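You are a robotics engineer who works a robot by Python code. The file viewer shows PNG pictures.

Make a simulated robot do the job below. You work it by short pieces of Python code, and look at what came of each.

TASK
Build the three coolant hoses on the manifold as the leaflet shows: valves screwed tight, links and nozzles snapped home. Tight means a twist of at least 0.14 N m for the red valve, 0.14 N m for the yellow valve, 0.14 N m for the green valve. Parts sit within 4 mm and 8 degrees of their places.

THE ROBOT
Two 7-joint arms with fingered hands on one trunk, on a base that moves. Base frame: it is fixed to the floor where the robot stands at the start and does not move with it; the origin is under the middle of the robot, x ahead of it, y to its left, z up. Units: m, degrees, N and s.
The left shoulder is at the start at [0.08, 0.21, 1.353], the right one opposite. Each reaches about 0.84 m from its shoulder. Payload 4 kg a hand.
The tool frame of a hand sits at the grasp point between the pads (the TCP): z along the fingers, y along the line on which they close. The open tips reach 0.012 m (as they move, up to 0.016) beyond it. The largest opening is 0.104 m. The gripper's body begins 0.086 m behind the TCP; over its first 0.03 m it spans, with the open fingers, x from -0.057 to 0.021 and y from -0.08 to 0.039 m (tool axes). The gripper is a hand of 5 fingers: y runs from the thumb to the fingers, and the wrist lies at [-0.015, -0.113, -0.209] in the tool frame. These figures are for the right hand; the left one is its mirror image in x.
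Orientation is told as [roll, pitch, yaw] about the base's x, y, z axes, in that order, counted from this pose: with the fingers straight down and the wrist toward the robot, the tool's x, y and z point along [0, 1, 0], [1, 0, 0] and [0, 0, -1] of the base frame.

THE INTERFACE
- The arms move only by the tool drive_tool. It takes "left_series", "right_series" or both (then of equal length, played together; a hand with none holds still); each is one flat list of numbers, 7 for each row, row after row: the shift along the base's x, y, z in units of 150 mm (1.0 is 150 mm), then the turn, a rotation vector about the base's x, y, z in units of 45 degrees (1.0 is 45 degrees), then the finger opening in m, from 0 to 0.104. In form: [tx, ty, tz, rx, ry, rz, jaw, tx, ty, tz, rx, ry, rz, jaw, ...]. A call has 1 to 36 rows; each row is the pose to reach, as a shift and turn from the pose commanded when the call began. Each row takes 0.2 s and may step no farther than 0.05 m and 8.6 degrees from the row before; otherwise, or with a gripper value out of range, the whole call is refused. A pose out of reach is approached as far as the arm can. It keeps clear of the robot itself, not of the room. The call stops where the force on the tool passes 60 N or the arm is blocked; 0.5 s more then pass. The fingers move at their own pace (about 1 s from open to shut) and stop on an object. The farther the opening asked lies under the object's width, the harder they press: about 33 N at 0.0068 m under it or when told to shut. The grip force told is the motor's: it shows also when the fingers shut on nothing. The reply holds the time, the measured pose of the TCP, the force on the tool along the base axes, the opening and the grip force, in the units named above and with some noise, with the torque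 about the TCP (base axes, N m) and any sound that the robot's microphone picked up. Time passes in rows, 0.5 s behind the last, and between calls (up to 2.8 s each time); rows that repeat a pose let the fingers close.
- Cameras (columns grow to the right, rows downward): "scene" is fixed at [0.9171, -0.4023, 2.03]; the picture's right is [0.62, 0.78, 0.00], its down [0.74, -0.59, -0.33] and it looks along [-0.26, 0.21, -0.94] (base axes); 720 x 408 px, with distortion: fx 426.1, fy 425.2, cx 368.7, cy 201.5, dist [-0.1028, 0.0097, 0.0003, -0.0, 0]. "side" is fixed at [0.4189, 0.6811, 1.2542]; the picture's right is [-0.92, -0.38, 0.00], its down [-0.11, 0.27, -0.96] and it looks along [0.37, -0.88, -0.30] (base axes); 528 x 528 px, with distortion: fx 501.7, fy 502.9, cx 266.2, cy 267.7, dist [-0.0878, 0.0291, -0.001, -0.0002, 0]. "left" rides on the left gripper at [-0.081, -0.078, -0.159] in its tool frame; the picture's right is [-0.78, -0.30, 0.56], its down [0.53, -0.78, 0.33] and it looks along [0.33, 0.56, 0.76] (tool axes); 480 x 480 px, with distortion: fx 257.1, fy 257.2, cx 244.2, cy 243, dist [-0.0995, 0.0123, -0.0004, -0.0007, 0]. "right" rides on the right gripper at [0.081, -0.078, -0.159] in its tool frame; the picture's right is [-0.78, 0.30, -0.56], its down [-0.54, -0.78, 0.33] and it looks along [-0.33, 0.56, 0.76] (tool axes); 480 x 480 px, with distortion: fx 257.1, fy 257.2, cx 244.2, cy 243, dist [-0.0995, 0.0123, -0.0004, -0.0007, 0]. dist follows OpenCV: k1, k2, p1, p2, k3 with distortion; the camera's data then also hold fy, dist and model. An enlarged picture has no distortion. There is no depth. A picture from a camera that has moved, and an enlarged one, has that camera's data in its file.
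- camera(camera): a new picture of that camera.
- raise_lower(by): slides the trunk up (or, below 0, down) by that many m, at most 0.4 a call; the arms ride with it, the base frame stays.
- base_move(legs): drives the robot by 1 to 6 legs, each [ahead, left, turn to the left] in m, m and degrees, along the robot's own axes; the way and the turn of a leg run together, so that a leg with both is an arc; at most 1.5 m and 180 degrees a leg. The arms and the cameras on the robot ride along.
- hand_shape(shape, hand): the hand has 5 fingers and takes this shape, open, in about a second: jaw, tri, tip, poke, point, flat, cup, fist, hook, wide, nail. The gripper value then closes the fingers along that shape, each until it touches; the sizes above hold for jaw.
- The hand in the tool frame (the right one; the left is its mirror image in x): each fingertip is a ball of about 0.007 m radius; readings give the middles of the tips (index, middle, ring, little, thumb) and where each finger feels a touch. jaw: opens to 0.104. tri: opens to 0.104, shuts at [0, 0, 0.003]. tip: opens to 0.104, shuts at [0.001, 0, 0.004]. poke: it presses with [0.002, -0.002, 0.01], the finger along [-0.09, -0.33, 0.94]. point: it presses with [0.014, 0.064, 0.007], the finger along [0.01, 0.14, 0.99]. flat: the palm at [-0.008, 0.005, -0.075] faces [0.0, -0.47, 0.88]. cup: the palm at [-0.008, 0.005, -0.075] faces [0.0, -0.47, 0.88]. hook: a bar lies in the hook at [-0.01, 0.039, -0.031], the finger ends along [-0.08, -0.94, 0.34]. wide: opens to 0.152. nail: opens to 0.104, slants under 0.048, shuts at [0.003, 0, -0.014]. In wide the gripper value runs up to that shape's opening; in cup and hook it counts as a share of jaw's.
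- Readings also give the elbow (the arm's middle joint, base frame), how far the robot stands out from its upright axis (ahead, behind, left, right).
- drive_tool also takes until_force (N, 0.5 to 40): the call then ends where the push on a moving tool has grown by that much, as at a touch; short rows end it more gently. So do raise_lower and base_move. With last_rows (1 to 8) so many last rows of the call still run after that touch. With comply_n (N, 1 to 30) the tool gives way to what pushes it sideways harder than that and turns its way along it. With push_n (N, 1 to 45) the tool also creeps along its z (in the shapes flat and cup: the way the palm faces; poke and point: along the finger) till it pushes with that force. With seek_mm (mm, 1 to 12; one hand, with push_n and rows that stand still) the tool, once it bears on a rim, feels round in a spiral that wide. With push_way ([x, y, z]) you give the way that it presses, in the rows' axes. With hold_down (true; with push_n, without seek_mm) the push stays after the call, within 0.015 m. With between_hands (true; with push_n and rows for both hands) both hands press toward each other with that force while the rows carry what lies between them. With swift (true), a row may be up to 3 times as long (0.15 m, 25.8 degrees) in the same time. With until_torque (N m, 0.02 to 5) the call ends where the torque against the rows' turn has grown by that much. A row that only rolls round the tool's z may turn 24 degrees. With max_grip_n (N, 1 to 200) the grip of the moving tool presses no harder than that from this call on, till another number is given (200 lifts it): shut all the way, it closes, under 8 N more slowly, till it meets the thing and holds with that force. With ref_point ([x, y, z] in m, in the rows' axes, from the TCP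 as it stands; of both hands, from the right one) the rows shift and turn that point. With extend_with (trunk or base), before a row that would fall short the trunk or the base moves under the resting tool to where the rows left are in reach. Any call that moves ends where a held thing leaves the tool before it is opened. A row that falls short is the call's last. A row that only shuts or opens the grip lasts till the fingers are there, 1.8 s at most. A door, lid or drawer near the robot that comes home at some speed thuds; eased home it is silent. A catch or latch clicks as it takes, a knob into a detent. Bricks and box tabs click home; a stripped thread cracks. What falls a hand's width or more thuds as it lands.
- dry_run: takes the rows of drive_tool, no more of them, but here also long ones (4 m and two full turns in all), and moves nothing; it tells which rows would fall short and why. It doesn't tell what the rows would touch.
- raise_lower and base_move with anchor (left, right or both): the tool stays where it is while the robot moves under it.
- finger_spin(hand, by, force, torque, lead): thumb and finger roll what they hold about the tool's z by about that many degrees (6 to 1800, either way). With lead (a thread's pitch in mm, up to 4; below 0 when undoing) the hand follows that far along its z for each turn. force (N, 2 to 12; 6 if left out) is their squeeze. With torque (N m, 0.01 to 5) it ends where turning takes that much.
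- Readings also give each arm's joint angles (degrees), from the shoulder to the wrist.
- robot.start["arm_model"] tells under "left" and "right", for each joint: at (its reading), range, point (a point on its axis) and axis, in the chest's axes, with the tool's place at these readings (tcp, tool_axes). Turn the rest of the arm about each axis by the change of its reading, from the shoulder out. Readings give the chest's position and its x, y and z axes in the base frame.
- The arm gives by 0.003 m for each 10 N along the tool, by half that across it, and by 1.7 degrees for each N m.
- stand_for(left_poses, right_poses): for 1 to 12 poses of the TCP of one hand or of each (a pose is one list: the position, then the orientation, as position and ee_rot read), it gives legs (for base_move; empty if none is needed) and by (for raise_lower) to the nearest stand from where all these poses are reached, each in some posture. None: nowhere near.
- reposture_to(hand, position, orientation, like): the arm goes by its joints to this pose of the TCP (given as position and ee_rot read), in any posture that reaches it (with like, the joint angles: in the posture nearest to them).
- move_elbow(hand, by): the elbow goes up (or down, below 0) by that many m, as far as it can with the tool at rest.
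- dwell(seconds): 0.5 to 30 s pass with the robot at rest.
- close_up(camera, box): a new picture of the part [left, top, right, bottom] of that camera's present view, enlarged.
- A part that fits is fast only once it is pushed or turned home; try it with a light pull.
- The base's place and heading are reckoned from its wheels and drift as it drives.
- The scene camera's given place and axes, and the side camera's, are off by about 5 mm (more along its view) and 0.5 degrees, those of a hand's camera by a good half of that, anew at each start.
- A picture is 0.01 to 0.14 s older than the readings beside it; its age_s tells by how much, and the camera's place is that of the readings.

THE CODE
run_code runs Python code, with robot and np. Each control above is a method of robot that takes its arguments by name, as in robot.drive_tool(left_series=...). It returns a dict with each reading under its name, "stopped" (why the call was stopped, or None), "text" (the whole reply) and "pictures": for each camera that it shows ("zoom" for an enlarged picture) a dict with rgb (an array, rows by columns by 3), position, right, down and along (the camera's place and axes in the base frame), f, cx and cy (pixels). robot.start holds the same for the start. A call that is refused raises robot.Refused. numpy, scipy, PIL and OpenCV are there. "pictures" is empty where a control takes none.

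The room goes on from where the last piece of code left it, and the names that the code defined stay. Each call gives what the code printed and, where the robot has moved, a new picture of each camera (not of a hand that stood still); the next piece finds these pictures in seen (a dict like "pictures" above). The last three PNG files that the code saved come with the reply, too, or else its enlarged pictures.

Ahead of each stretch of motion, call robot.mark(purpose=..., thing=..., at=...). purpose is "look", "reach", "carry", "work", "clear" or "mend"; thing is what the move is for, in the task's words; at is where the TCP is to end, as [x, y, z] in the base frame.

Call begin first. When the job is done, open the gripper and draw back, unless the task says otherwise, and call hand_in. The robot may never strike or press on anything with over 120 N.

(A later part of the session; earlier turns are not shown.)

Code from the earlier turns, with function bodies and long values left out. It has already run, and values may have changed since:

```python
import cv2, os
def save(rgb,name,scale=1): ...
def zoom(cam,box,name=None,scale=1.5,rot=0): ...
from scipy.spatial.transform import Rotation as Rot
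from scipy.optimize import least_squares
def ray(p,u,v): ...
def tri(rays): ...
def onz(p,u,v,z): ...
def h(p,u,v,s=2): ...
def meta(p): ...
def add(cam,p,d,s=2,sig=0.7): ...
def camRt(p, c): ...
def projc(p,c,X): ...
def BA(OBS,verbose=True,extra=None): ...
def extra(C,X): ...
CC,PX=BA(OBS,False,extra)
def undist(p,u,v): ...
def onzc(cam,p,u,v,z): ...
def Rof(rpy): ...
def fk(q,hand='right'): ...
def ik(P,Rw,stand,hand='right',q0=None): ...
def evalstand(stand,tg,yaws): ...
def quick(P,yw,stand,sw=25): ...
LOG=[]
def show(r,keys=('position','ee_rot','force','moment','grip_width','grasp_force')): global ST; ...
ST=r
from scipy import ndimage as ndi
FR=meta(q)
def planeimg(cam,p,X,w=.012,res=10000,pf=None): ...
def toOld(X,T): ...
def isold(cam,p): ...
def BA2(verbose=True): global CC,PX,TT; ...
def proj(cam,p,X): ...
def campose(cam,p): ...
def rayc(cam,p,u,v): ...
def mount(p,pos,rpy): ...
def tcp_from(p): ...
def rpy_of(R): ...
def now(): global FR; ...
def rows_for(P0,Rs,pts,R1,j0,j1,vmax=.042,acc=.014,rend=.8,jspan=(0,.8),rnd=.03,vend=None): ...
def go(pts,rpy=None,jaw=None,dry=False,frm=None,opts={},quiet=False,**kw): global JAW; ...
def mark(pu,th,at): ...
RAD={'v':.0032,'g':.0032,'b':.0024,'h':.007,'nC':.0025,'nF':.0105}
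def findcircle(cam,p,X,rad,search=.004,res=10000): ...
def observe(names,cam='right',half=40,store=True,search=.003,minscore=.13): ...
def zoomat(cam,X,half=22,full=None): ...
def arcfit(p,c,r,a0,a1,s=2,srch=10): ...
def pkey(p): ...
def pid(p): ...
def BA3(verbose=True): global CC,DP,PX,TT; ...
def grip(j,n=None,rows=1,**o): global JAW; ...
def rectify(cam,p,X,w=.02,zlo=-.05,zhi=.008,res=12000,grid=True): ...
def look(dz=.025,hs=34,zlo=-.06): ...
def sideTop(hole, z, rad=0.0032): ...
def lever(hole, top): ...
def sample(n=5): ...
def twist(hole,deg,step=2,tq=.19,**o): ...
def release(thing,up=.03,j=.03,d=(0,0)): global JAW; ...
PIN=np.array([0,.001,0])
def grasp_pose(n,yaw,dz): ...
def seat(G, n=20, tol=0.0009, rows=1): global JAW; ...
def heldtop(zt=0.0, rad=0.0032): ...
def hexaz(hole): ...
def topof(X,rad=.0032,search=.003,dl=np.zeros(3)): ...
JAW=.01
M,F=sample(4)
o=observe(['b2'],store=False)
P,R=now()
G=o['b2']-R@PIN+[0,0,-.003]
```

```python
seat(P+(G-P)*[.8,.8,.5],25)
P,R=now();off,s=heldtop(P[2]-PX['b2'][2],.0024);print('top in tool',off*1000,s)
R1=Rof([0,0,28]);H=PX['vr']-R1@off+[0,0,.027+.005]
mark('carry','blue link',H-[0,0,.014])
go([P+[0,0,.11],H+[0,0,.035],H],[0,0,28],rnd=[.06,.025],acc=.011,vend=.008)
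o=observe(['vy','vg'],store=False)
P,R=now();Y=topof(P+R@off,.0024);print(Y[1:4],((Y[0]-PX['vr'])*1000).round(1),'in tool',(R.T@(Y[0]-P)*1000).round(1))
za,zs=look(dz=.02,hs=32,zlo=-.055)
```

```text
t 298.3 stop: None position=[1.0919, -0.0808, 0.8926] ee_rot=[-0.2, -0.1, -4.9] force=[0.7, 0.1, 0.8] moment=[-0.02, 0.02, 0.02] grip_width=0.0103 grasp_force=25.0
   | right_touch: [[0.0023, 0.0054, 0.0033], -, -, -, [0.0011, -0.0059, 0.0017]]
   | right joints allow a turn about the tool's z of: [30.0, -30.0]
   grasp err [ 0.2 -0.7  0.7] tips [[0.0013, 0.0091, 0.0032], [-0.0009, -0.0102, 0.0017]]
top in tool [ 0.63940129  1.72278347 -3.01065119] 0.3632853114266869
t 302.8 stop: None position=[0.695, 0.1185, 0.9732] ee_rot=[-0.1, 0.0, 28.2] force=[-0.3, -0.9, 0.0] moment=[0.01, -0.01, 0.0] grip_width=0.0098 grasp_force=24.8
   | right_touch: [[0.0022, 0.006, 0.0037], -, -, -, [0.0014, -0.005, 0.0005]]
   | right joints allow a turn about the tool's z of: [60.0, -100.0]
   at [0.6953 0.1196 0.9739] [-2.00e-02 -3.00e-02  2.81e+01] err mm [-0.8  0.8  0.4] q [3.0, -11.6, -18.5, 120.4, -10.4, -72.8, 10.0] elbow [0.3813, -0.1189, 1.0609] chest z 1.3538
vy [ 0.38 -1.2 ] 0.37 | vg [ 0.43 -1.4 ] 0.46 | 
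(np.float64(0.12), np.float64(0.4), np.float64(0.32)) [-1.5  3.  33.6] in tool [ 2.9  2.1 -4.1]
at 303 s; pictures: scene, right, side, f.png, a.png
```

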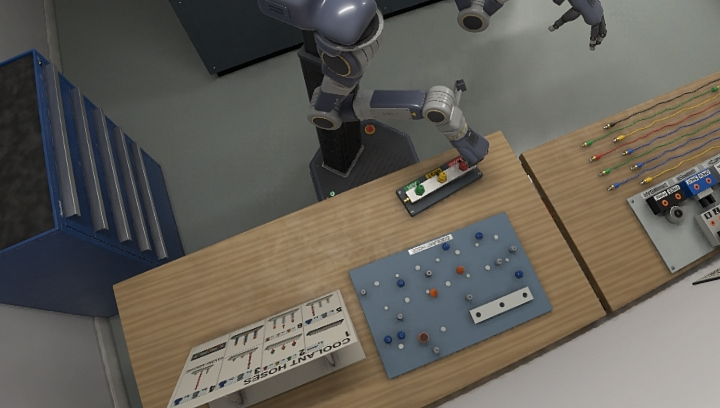

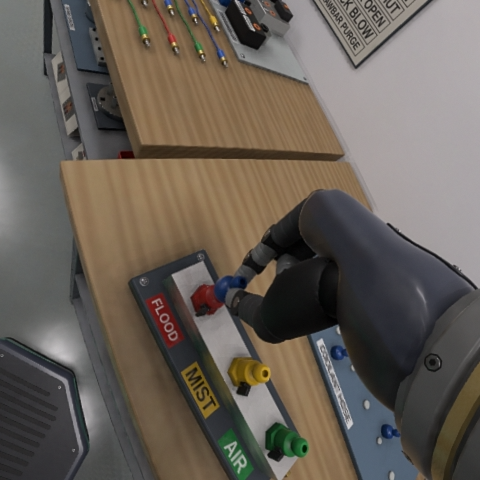

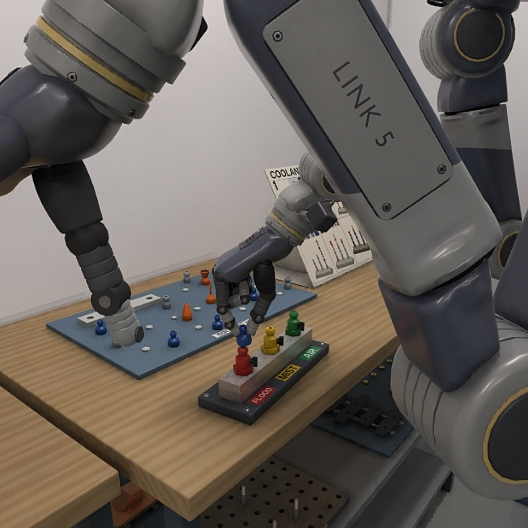

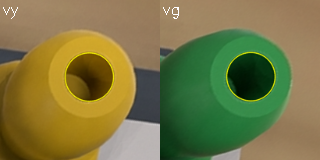

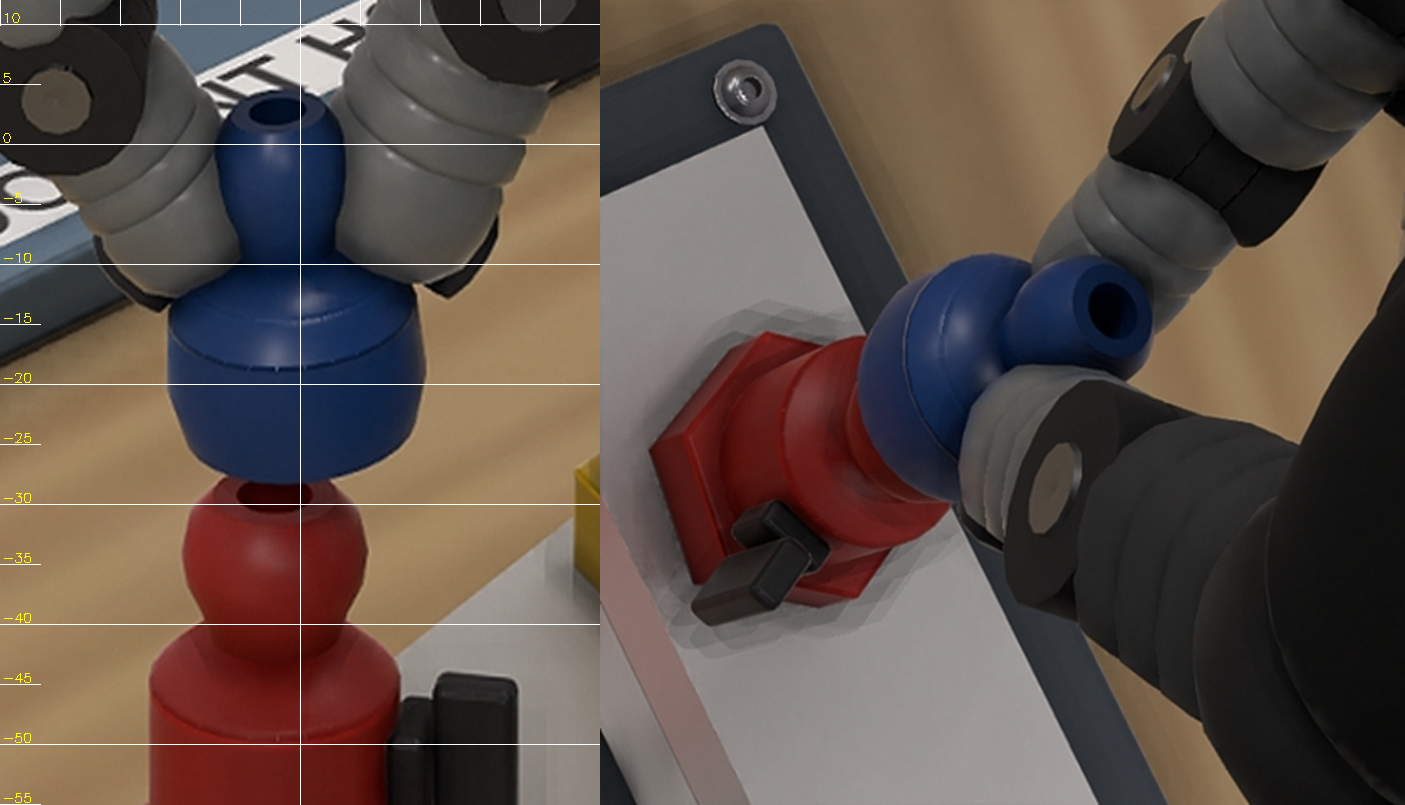

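```python
PROF={'b':[(8.3,-14),(10.2,-17.3),(10.65,-21.5),(10.2,-24.3),(9.3,-27)],
      'g':[(8.4,-17.3),(8.75,-21.5),(8.4,-24.3),(7.6,-27)]}
def axisR(a):
    a=np.array(a)/np.linalg.norm(a);v=np.cross([0,0,1.],a);s=np.linalg.norm(v)
    return Rot.from_rotvec(v/s*np.arcsin(s)).as_matrix() if s>1e-9 else np.eye(3)
TH=np.linspace(0,2*np.pi,120,endpoint=False)
def rings(prof,top,a):
    L=np.array([[r*np.cos(TH),r*np.sin(TH),np.full_like(TH,z)] for r,z in prof]).transpose(0,2,1).reshape(-1,3)/1000
    return L@axisR(a).T+top
NA=np.radians(np.arange(0,360,6));NN=np.stack([np.cos(NA),np.sin(NA)],1)
def hull(cam,p,prof,top,a,dl=0):
    uv=proj(cam,p,rings(prof,top,a)-dl);d=uv@NN.T;i=d.argmax(0)
    return uv[i],d.max(0),i//len(TH)
def edges(cam,p,prof,top,a,dl,rng):
    pts,sup,lv=hull(cam,p,prof,top,a,dl);g=p.setdefault('_g',ndi.gaussian_filter(np.log(np.asarray(p['rgb']).astype(float)+15),(.9,.9,0)))
    R,t=campose(cam,p);ppm=p['f']/((top-t)@R[:,2])/1000;o=np.arange(-rng*ppm,rng*ppm,.2);out=[]
    for k in range(len(NA)):
        if lv[k]==0: continue
        tn=np.array([-NN[k,1],NN[k,0]]);xy=pts[k]+o[:,None,None]*NN[k]+np.array([-1,0,1.])[None,:,None]*tn
        v=np.stack([ndi.map_coordinates(g[...,c],[xy[...,1],xy[...,0]],order=1).mean(1) for c in range(3)],-1)
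        d=np.linalg.norm(np.gradient(v,axis=0),axis=1)*np.exp(-.5*(o/(rng*ppm))**2);j=d.argmax()
        if 0<j<len(o)-1: out.append((k,sup[k]+o[j],pts[k]+o[j]*NN[k]))
    return out,ppm
def fitpart(kind,top,a=(0,0,1),dl=np.zeros(3),cams=('right','side'),rad=None,name='m.png',fixtop=None):
    prof=PROF[kind];top=np.array(top,float);a=np.array(a,float);c=top+a*prof[-1][1]/2000;V=[];HO=[]
    hh=abs(prof[-1][1])/27
    for cam in cams:
        d_=dl if cam=='right' else np.zeros(3);p=zoomat(cam,c-d_,(34 if cam=='right' else 22)*max(1,hh*.85));V.append((cam,p,d_))
        if fixtop is None:
            Xn,s,_=findcircle(cam,p,top-d_,rad or RAD.get(kind),.003 if cam=='right' else .005);HO.append((cam,p,d_,proj(cam,p,Xn),s))
    if fixtop is None and len(HO)>1: top=tri([(rayc(cam,p,*uv)[0]+d_,rayc(cam,p,*uv)[1]) for cam,p,d_,uv,s in HO])[0]
    x=np.r_[top*1000,a[:2]*20];x00=x.copy()
    un=lambda x:(x[:3]/1000,np.array([x[3]/20,x[4]/20,1])/np.linalg.norm([x[3]/20,x[4]/20,1]))
    for rng,fs in((2.6,.5),(1.6,.25),(.9,.12),(.6,.1)):
        E=[edges(cam,p,prof,*un(x),d_,rng) for cam,p,d_ in V]
        def res(x):
            t,a=un(x);r=[]
            for (cam,p,d_),(e,ppm) in zip(V,E):
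                sup=hull(cam,p,prof,t,a,d_)[1];r+=[(sup[k]-s)/ppm for k,s,_ in e]
            for (cam,p,d_,uv,s),(e,ppm) in zip(HO,E): r+=list((proj(cam,p,t-d_)-uv)/ppm*.5)*24
            r+=list((x-x00)*.02)
            return np.array(r)
        s=least_squares(res,x,loss='cauchy',f_scale=fs);x=s.x
    t,a=un(x);ims=[]
    for (cam,p,d_),(e,ppm) in zip(V,E):
        im=np.ascontiguousarray(np.asarray(p['rgb']).astype('uint8'))
        cv2.polylines(im,[(hull(cam,p,prof,t,a,d_)[0]*16).astype('int32')],True,(255,255,0),1,cv2.LINE_AA,4)
        cv2.polylines(im,[(proj(cam,p,rings([((rad or RAD.get(kind))*1000,0)],t,a)-d_)*16).astype('int32')],True,(255,255,0),1,cv2.LINE_AA,4)
        ims.append(cv2.resize(im,(int(im.shape[1]*480/im.shape[0]),480)))
    if name: save(np.hstack(ims),name)
    return t,a,round(float(np.median(np.abs(s.fun))),3)
def refdl(names):
    # how far the hand's reading is off, from marks of known place
    rs=[]
    for n in names:
        u,v=proj('right',FR,PX[n])
        if not(12<u<468 and 12<v<468): continue
        z=zoomat('right',PX[n],40);Xn,s,vis=findcircle('right',z,PX[n],RAD.get(n,RAD.get(n[0])),.004)
        if s>.22: rs.append((n,*rayc('right',z,*proj('right',z,Xn))))
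    A=np.eye(3)*(.25/1.)**2;b=np.zeros(3)
    for n,o,d in rs: M=np.eye(3)-np.outer(d,d);A+=M;b+=M@(PX[n]-o)
    dl=np.linalg.solve(A,b);print('dl',(dl*1000).round(1),[(n,round(np.linalg.norm(np.cross(PX[n]-o-dl,d))*1000,1)) for n,o,d in rs]);return dl
for n in['b7','g4']:
    t,a,q=fitpart(n[0],PX[n],cams=('scene','side'),name=n+'.png');print(n,((t-PX[n])*1000).round(2),np.degrees(a[:2]).round(1),q)
dl=refdl(['vy','vg','b6','b5','g4'])
t,a,q=fitpart('b',Y[0],dl=dl);sock=t-a*.0215
print('top',((t-PX['vr'])*1000).round(1),'socket',((sock-PX['vr'])*1000).round(1),'lean',np.degrees(a[:2]).round(1),'in tool',np.degrees(R.T@a)[:2].round(1),q)
```

```text
b7 [0.17 0.01 0.32] [0. 0.] 0.036
g4 [ 0.17  0.26 -0.51] [0. 0.] 0.038
dl [-0.1  0.8 -0.5] [('vy', np.float64(0.1)), ('vg', np.float64(0.0))]
top [-3.3  3.  34.4] socket [-3.3  3.  12.9] lean [0. 0.] in tool [-0.  0.] 0.257
at 303 s; pictures: b7.png, g4.png, m.png
```

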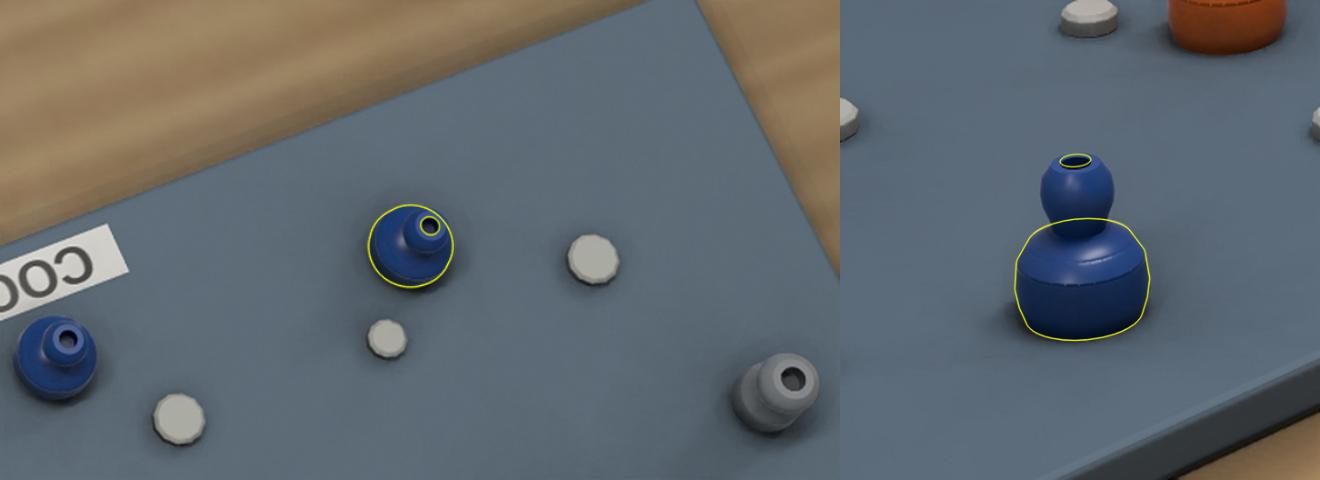

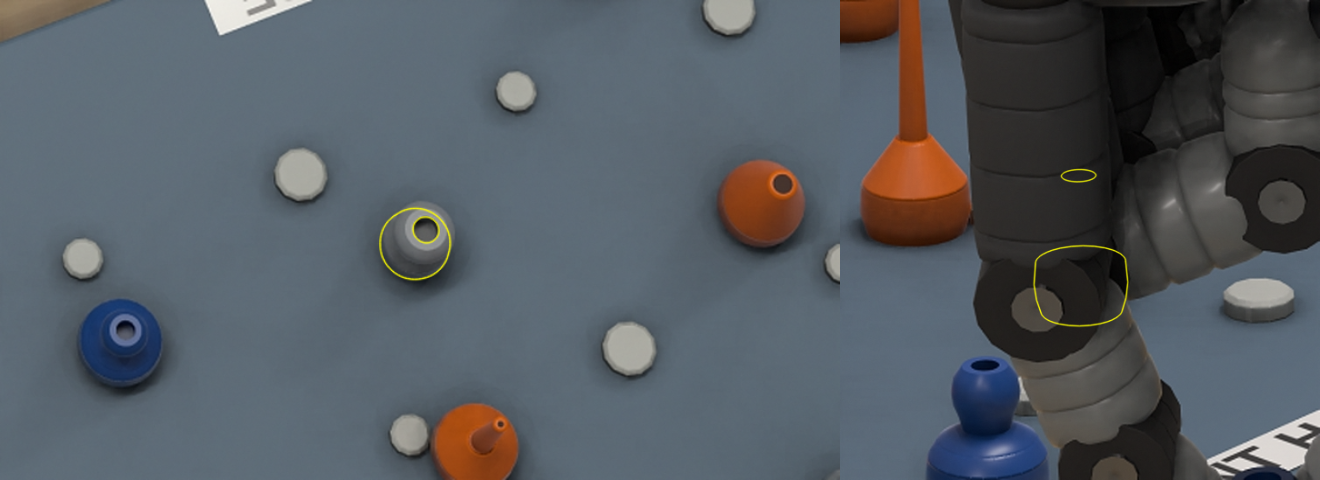

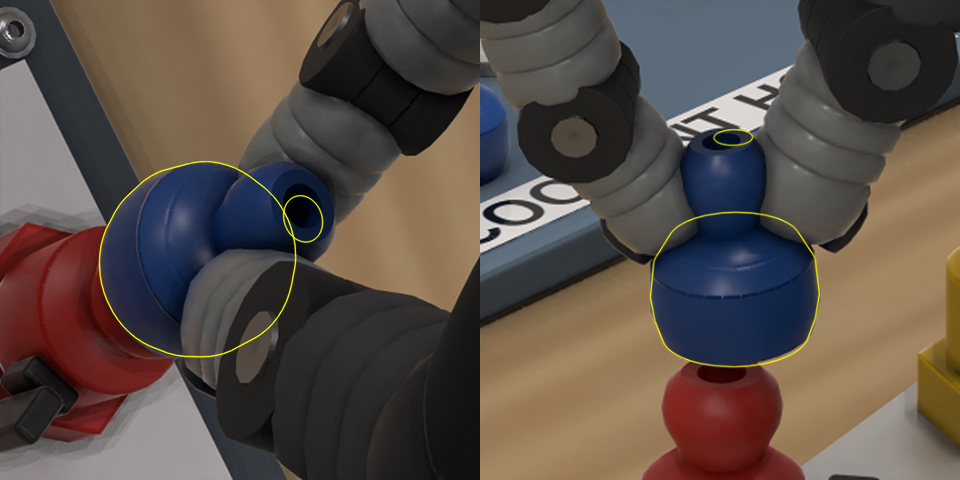

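```python
def axisR(a):
    a=np.array(a,float)/np.linalg.norm(a);v=np.array([-a[1],a[0],0]);K=np.array([[0,-v[2],v[1]],[v[2],0,-v[0]],[-v[1],v[0],0]])
    return np.eye(3)+K+K@K/(1+a[2])
for n in['b7','g6']:
    t,a,q=fitpart(n[0],PX[n],cams=('scene','side'),name=None);print(n,((t-PX[n])*1000).round(2),np.degrees(a[:2]).round(1),q)
t,a,q=fitpart('b',Y[0],dl=dl);sock=t-a*.0215
print('top',((t-PX['vr'])*1000).round(1),'socket',((sock-PX['vr'])*1000).round(1),'lean',np.degrees(a[:2]).round(1),'in tool',np.degrees(R.T@a)[:2].round(1),q)
```

```text
b7 [ 0.19 -0.01  0.33] [ 0.1 -0.1] 0.037
g6 [ 0.2  -0.09  0.46] [0.1 0. ] 0.052
top [-2.2  4.  34.1] socket [-3.3  2.8 12.7] lean [2.9 3.2] in tool [1.4 4. ] 0.033
at 303 s; pictures: m.png
```

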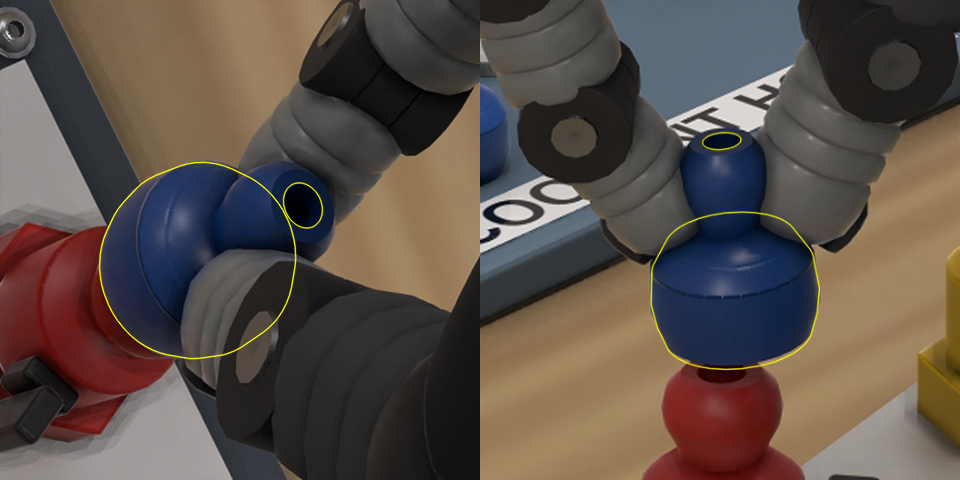

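```python
def overlay(items,X,dl,half=45):
    z=zoomat('right',X,half);im=np.ascontiguousarray(cv2.resize(np.asarray(z['rgb']).astype('uint8'),None,fx=2,fy=2,interpolation=cv2.INTER_CUBIC))
    for prof,t,a in items:
        for rz in prof: cv2.polylines(im,[((proj('right',z,rings([rz],t,a)-dl)*2+.5)*16).astype('int32')],True,(255,255,0),1,cv2.LINE_AA,4)
    save(im,'o.png')
overlay([([(7.6,-5),(10.4,-15.3),(10.4,-29.3)],PX['vr'],(0,0,1))],PX['vr'],dl)
```

```text
at 303 s; pictures: o.png
```

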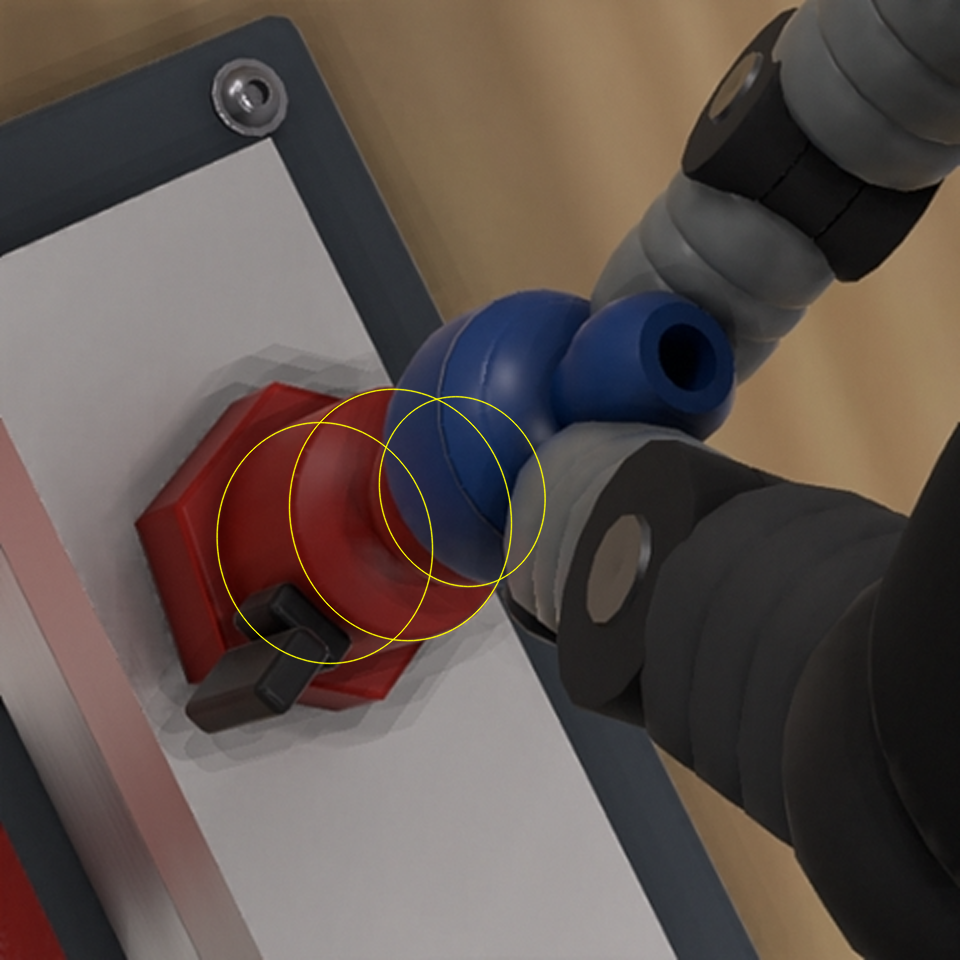

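```python
def aligned(t,a,dl,tgt,gap,hs=.0215,gain=1.):
    # hand pose (reading frame) that puts the held part upright with its socket centre gap above the target's top
    P,R=now();sock=t-a*hs;Rc=axisR(a).T
    Pn=tgt+[0,0,gap]+Rc@(P+dl-sock)-dl
    return Pn,Rc@R
def report(t,a,tgt,hs=.0215,q=None):
    P,R=tcp_from(FR);sock=t-a*hs
    print('top',((t-tgt)*1000).round(1),'socket',((sock-tgt)*1000).round(1),'lean',np.degrees(a[:2]).round(1),'lean in tool',np.degrees(R.T@a)[:2].round(1),'top in tool',(R.T@(t-dl-P)*1000).round(1),q)
Pn,Rn=aligned(t,a,dl,PX['vr'],.0065)
P,R=now();tin=R.T@(t-dl-P)
mark('carry','blue link',Pn-[0,0,.012])
go([Pn],rpy_of(Rn),acc=.004)
dl=refdl(['vy','vg']);P,R=now()
t,a,q=fitpart('b',P+dl+R@tin,dl=dl);report(t,a,PX['vr'],q=q)
```

```text
t 303.8 stop: None position=[0.6979, 0.1145, 0.9666] ee_rot=[1.6, -3.9, 27.9] force=[-0.5, 0.5, 0.3] moment=[0.02, 0.01, -0.01] grip_width=0.0094 grasp_force=24.6
   | right_touch: [[0.0032, 0.0063, 0.0036], -, -, -, [0.0016, -0.0054, 0.0013]]
   | right joints allow a turn about the tool's z of: [70.0, -250.0]
   at [0.6973 0.1151 0.9661] [ 1.72 -3.92 28.06] err mm [-0.5 -0.8 -1.5] q [3.9, -16.5, -15.9, 120.7, -7.9, -63.7, 7.3] elbow [0.3568, -0.1273, 1.0721] chest z 1.3538
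dl [1.4 0.7 0.5] [('vy', np.float64(0.1)), ('vg', np.float64(0.0))]
top [ 0.9 -0.9 27.8] socket [ 0.7 -0.8  6.3] lean [ 0.4 -0.1] lean in tool [1.4 4.2] top in tool [ 3.5  1.6 -5.5] 0.03
at 304 s; pictures: scene, right, side, m.png
```

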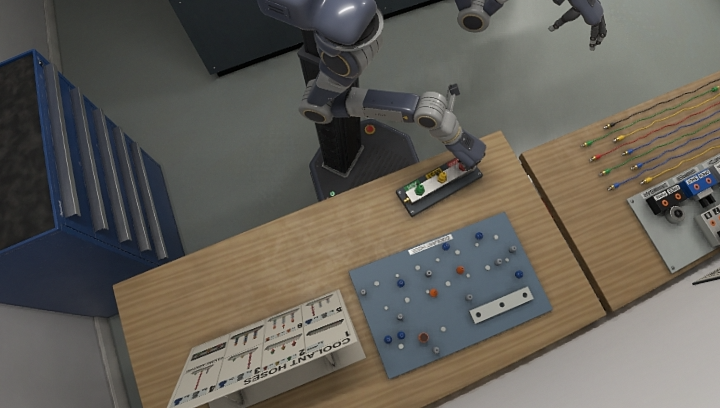

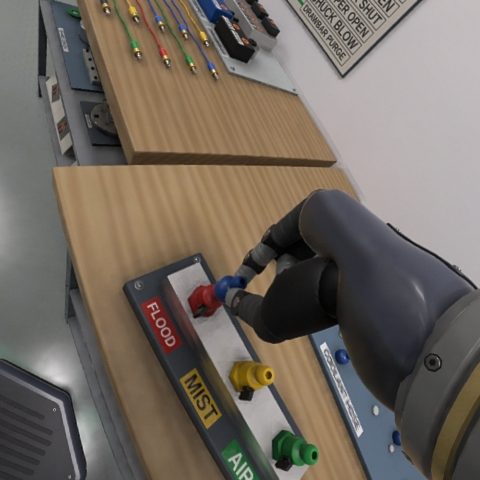

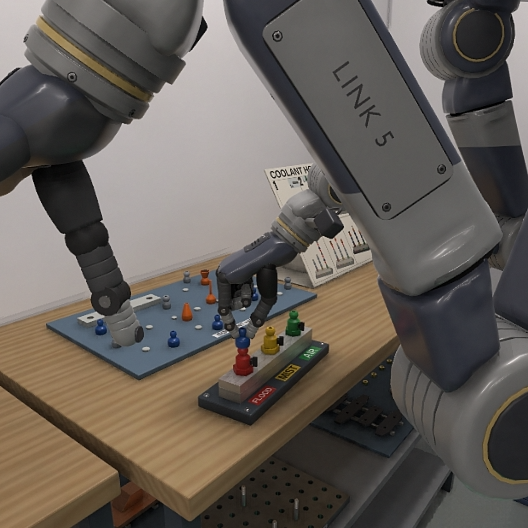

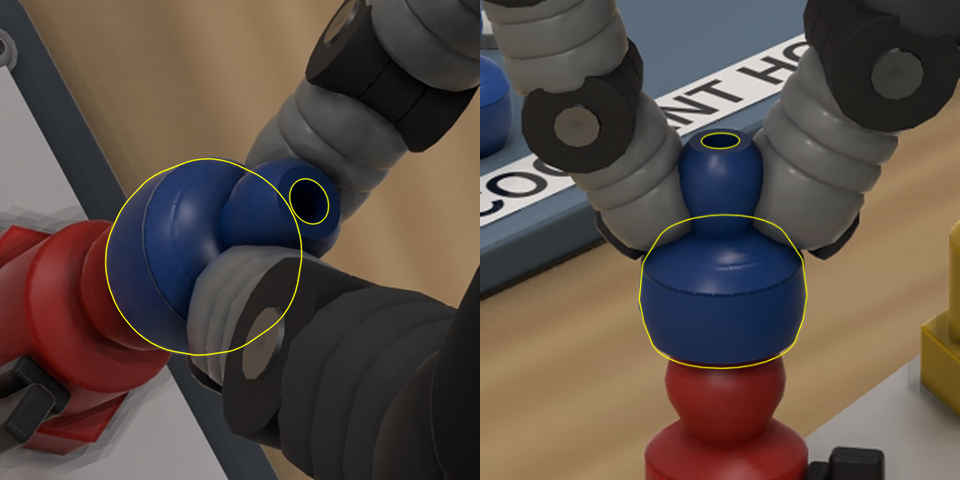

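```python
P,R=now();A=P+[-.0005,.0005,-.003]
mark('work','blue link',A-[0,0,.009])
go([A,A-[0,0,.017]],rnd=.001,vmax=.0025,acc=.0025,opts=dict(until_force=20))
dl=refdl(['vy','vg']);P,R=now()
t,a,q=fitpart('b',P+dl+R@tin,dl=dl);report(t,a,PX['vr'],q=q)
```

```text
t 305.9 stop: None position=[0.6966, 0.1162, 0.9555] ee_rot=[1.7, -4.6, 28.0] force=[-2.8, -2.7, 16.3] moment=[0.0, 0.07, -0.01] grip_width=0.0093 grasp_force=25.0
   | right_touch: [[0.0027, 0.0059, 0.004], -, -, -, [0.0015, -0.0065, 0.0032]]
   | right joints allow a turn about the tool's z of: [80.0, -110.0]
   | heard: snap
   at [0.6968 0.1154 0.955 ] [ 1.79 -4.48 27.98] err mm [-0.1 -0.2  9. ] q [3.8, -17.4, -15.6, 118.6, -8.1, -60.2, 7.5] elbow [0.3527, -0.1236, 1.0764] chest z 1.3543
dl [1.8 1.4 0.3] [('vy', np.float64(0.1)), ('vg', np.float64(0.0))]
top [ 0.2 -0.2 17.1] socket [ 0.2 -0.2 -4.4] lean [ 0.1 -0. ] lean in tool [1.7 4.5] top in tool [ 3.5  1.1 -6.1] 0.028
at 306 s; pictures: scene, right, side, m.png
```

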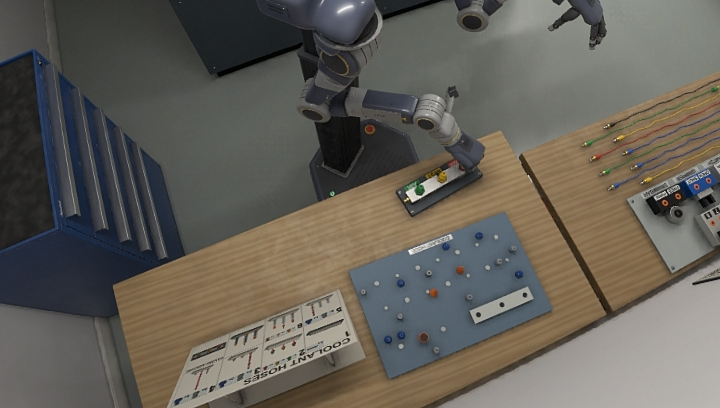

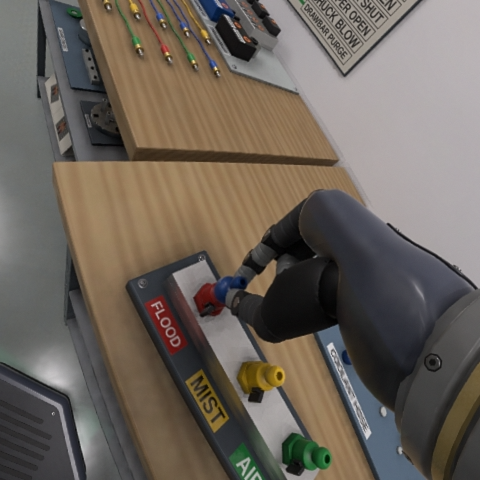

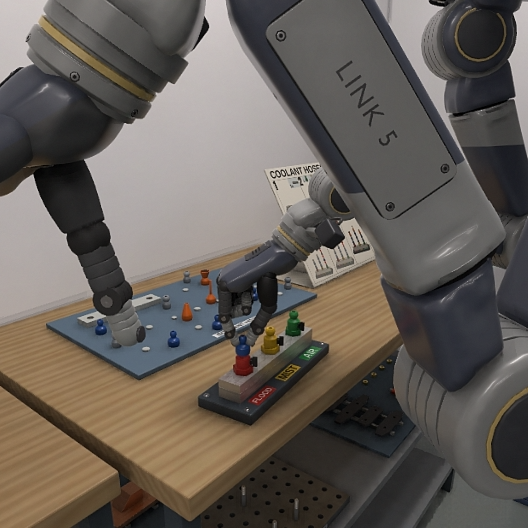

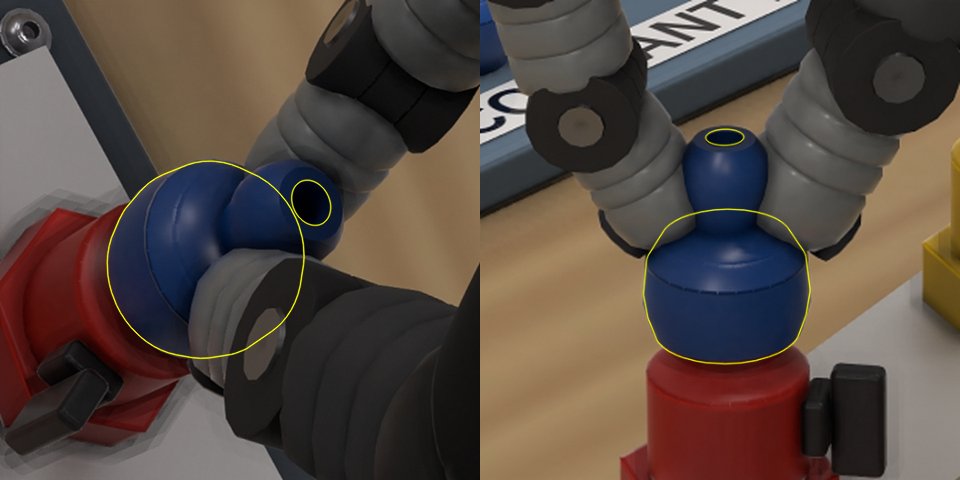

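```python
PITCH=.017;PIN=np.array([0,.0012,0]);TILT=-4
RAD.update(vr=.0032,vy=.0032,vg=.0032)
LEFT=['b1','b3','b4','b5','b6','b7','g1','g2','g3','g4','g5','g6','g7','nC','nF']
NAME={'b':'blue link','g':'grey link'}
def snapped(hose,kind):
    PX[hose]=PX[hose]+[0,0,PITCH];RAD[hose]=RAD[kind]
def letgo(thing,up=.028,j=.026):
    global JAW
    P,R=now();f=max(ST['right_force'][2],0);un=min(.00045*f,.012);T=P+[0,0,up];mark('clear',thing,T)
    rows=[0,0,un*.55/.15,0,0,0,0, 0,0,un/.15,0,0,0,0, 0,0,un/.15,0,0,0,j]
    r2=np.array(rows_for(P,R,[T],R,j,j,acc=.012)).reshape(-1,7);r2[:,2]+=un/.15
    r=robot.drive_tool(right_series=[float(x) for x in rows+list(r2.ravel())]);JAW=j;show(r,('position','force','grip_width'))
def gpose(n,yaw,dz):
    R=Rof([0,TILT,yaw]);return PX[n]+[0,0,dz-.004]-R@(PIN+[0,0,.004]),R
def reach(n,yaw,dz=-.004,j=.026,zc=None,via=[]):
    P,R=now();G,Rg=gpose(n,yaw,dz);mark('reach',NAME.get(n[0],n),G)
    go(via+[G+[0,0,zc or .07],G],[0,TILT,yaw],j,rnd=.04,vend=.008)
def aim(n,dz=-.004):
    P,R=now();near=sorted(LEFT,key=lambda m:np.linalg.norm(PX[m]-PX[n]))[:7]
    dl=refdl(near);z=zoomat('right',PX[n]-dl,40);Xn,s,vis=findcircle('right',z,PX[n]-dl,RAD.get(n,RAD.get(n[0])),.004)
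    G=Xn+[0,0,dz-.004]-R@(PIN+[0,0,.004]);print('aim err',((P-G)*1000).round(1),round(s,2));save(z['rgb'],'p.png');return P,G,s
snapped('vr','b')
letgo('blue link')
print(sideTop('hR',PX['vr'][2],.0024))
reach('g6',10)
P,G,s=aim('g6')
```

```text
t 308.3 stop: None position=[0.6959, 0.1167, 0.9803] force=[0.2, -1.1, -0.6] grip_width=0.0235
   | right joints allow a turn about the tool's z of: [70.0, -100.0]
(np.float64(55.26), 0.05, np.float64(0.4))
t 311.1 stop: None position=[0.9614, 0.0684, 0.8918] ee_rot=[-0.3, -4.2, 10.1] force=[0.2, 0.2, 0.5] moment=[-0.03, 0.0, -0.04] grip_width=0.0234 grasp_force=0.1
   | right joints allow a turn about the tool's z of: [90.0, -90.0]
   at [0.9606 0.0701 0.8929] [-0.28 -4.02 10.23] err mm [-0.5 -0.1  0.5] q [13.6, 23.4, -9.4, 67.7, -4.6, -50.3, 12.1] elbow [0.5542, -0.0652, 1.0689] chest z 1.3538
dl [2.3 1.  0.4] [('g6', np.float64(0.2)), ('b7', np.float64(0.2)), ('nC', np.float64(0.1))]
aim err [2.  0.7 0.8] 0.34
at 311 s; pictures: scene, right, side, p.png
```

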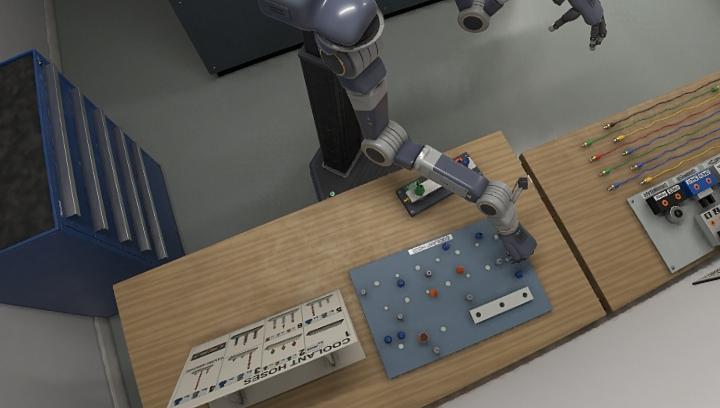

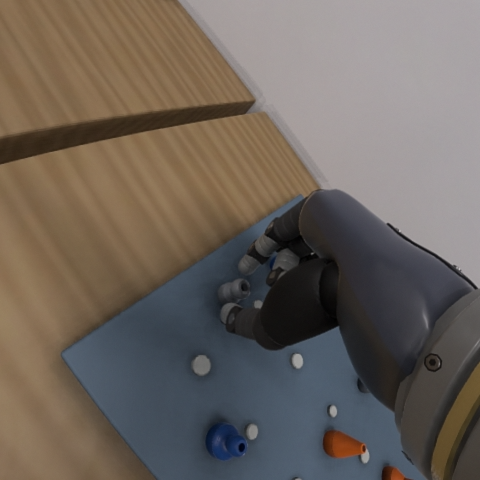

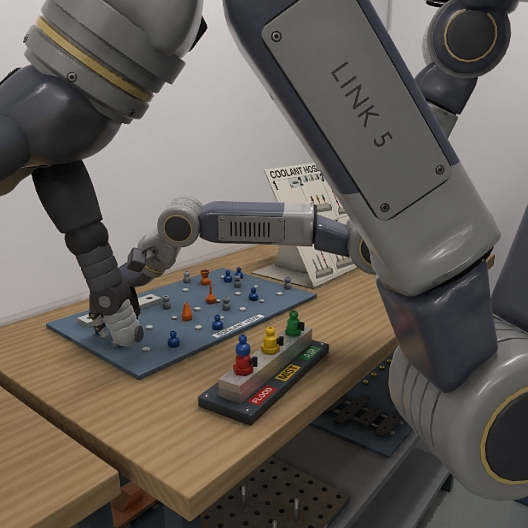

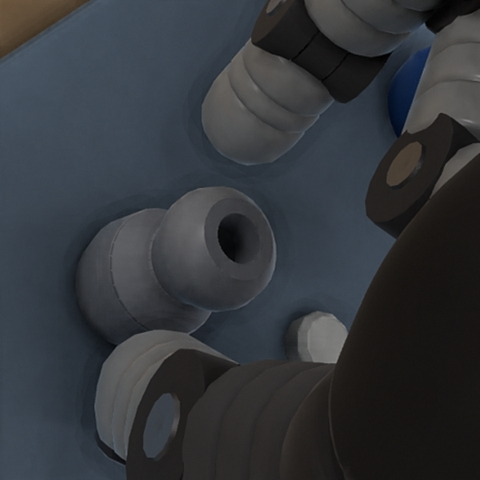

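```python
DL0=np.array([.0014,.0009,.0002]);HOSES=['vr','vy','vg']
HT={'b':.027,'g':.027}
def carry(n,hose,yaw,tin=np.array([.0005,.0014,-.005]),clear=.005,zc=None,via=[],rise=.06):
    global dl,t,a,TIN
    kind=n[0] if n[0] in 'bg' else n
    P,R=now();R1=Rof([0,TILT,yaw]);H=PX[hose]-DL0-R1@tin+[0,0,HT[kind]+clear]
    mark('carry',NAME[kind],H-[0,0,clear+.01])
    go([P+[0,0,zc or .09]]+via+[H+[0,0,.028],H],[0,TILT,yaw],rnd=[rise]+[.05]*len(via)+[.02],acc=.012,vend=.008)
    if n in LEFT: LEFT.remove(n)
    return measure(kind,hose,tin)
def measure(kind,hose,tin=None):
    global dl,t,a,TIN
    P,R=now();dl=refdl([h for h in HOSES if h!=hose]+[m for m in('b6','b7','g4','b5') if m in LEFT])
    t,a,q=fitpart(kind,P+dl+R@(TIN if tin is None else tin),dl=dl);report(t,a,PX[hose],HT[kind]-.0055,q);TIN=R.T@(t-dl-P)
    return q
seat(P+(G-P)*.9,25)
carry('g6','vr',28)
```

```text
t 312.7 stop: None position=[0.9592, 0.0689, 0.8918] ee_rot=[-0.3, -4.2, 10.1] force=[-0.3, 0.4, -0.7] moment=[0.0, 0.01, -0.03] grip_width=0.0082 grasp_force=26.0
   | right_touch: [[0.0012, 0.007, 0.0026], -, -, -, [0.0001, -0.0057, 0.0027]]
   | right joints allow a turn about the tool's z of: [100.0, -100.0]
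   grasp err [0.3 0.7 0.2] tips [[0.001, 0.0099, 0.004], [-0.0003, -0.0109, 0.0019]]
t 315.8 stop: None position=[0.6961, 0.1171, 0.9882] ee_rot=[-0.1, -4.1, 27.9] force=[0.1, 0.1, 0.4] moment=[0.01, -0.04, 0.01] grip_width=0.0082 grasp_force=25.4
   | right_touch: [[0.0012, 0.0064, 0.0033], -, -, -, [0.0018, -0.0064, 0.0021]]
   | right joints allow a turn about the tool's z of: [60.0, -100.0]
   at [0.6964 0.1191 0.9881] [ 2.000e-02 -4.010e+00  2.794e+01] err mm [ 1.1  0.7 -0. ] q [4.0, -14.1, -19.5, 123.5, -11.9, -69.5, 9.7] elbow [0.3701, -0.1205, 1.0657] chest z 1.3537
dl [0.7 0.7 0.5] [('vy', np.float64(0.3)), ('vg', np.float64(0.3)), ('b6', np.float64(0.3)), ('b5', np.float64(0.3))]
top [ 0.6  0.9 34.3] socket [ 0.5  1.5 12.8] lean [ 0.4 -1.5] lean in tool [-1.5  3.6] top in tool [ 0.8  2.  -6.9] 0.02
at 316 s; pictures: scene, right, side, m.png
```

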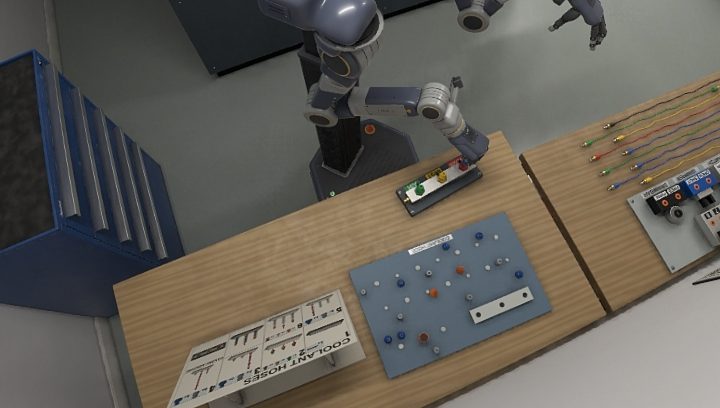

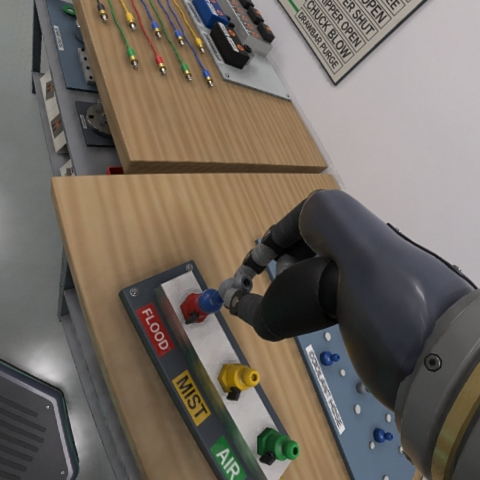

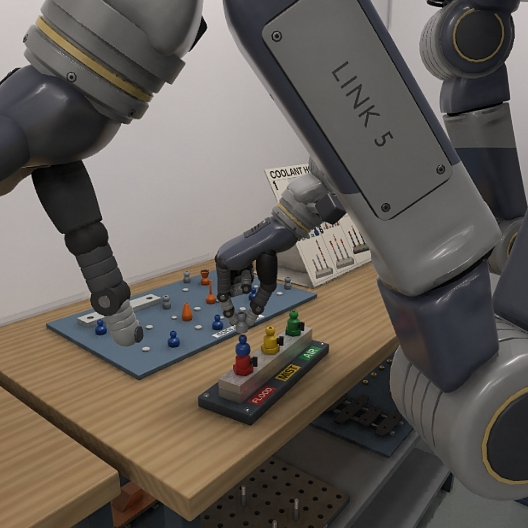

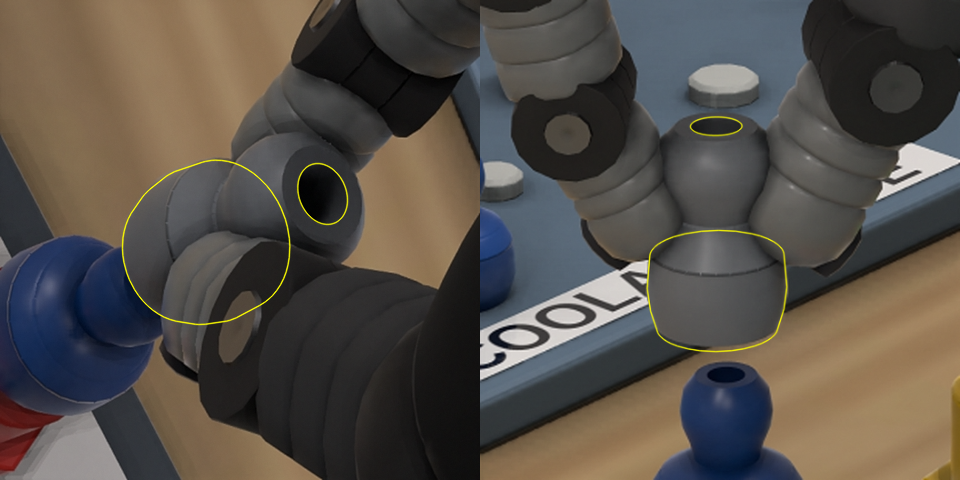

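```python
def press(kind,hose,over=.009,uf=22):
    P,R=now();hs=HT[kind]-.0055;Pn,Rn=aligned(t,a,dl,PX[hose],.006,hs)
    rv=np.degrees(Rot.from_matrix(Rn@R.T).as_rotvec())/45;d=Pn-P;rows=[]
    for u,w in((.65,.4),(1,.75),(1,1)): rows+=[d[0]*u/.15,d[1]*u/.15,d[2]*w/.15,*(rv*u),0]
    n=int(np.ceil((.0105+over)/.0028))
    for i in range(n): rows+=[d[0]/.15,d[1]/.15,(d[2]-(.0105+over)*(i+1)/n)/.15,*rv,0]
    mark('work',NAME[kind],Pn-[0,0,.0105])
    r=robot.drive_tool(right_series=[float(x) for x in rows],until_force=uf);show(r,('position','force','grip_width','grasp_force'))
    measure(kind,hose)
    e=t-a*hs-PX[hose];ok='snap' in r['text'] and np.linalg.norm(e-[0,0,-.0045])<.0013
    print('HOME' if ok else 'NOT HOME');return ok
ok=press('g','vr')
```

```text
t 318.1 stop: None position=[0.6952, 0.117, 0.9693] force=[-1.6, -0.5, 16.8] grip_width=0.0082 grasp_force=25.0
   | right_touch: [[0.0007, 0.0071, 0.0031], -, -, -, [0.0014, -0.0061, 0.0028]]
   | right joints allow a turn about the tool's z of: [70.0, -250.0]
   | heard: snap
dl [1.8 1.5 0.6] [('vy', np.float64(0.3)), ('vg', np.float64(0.4)), ('b6', np.float64(0.3)), ('b5', np.float64(0.2))]
top [ 0.1 -0.1 17. ] socket [ 0.2 -0.1 -4.5] lean [-0.4 -0.1] lean in tool [-1.1  3.8] top in tool [ 0.3  2.4 -7.4] 0.019
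HOME
at 318 s; pictures: scene, right, side, m.png
```

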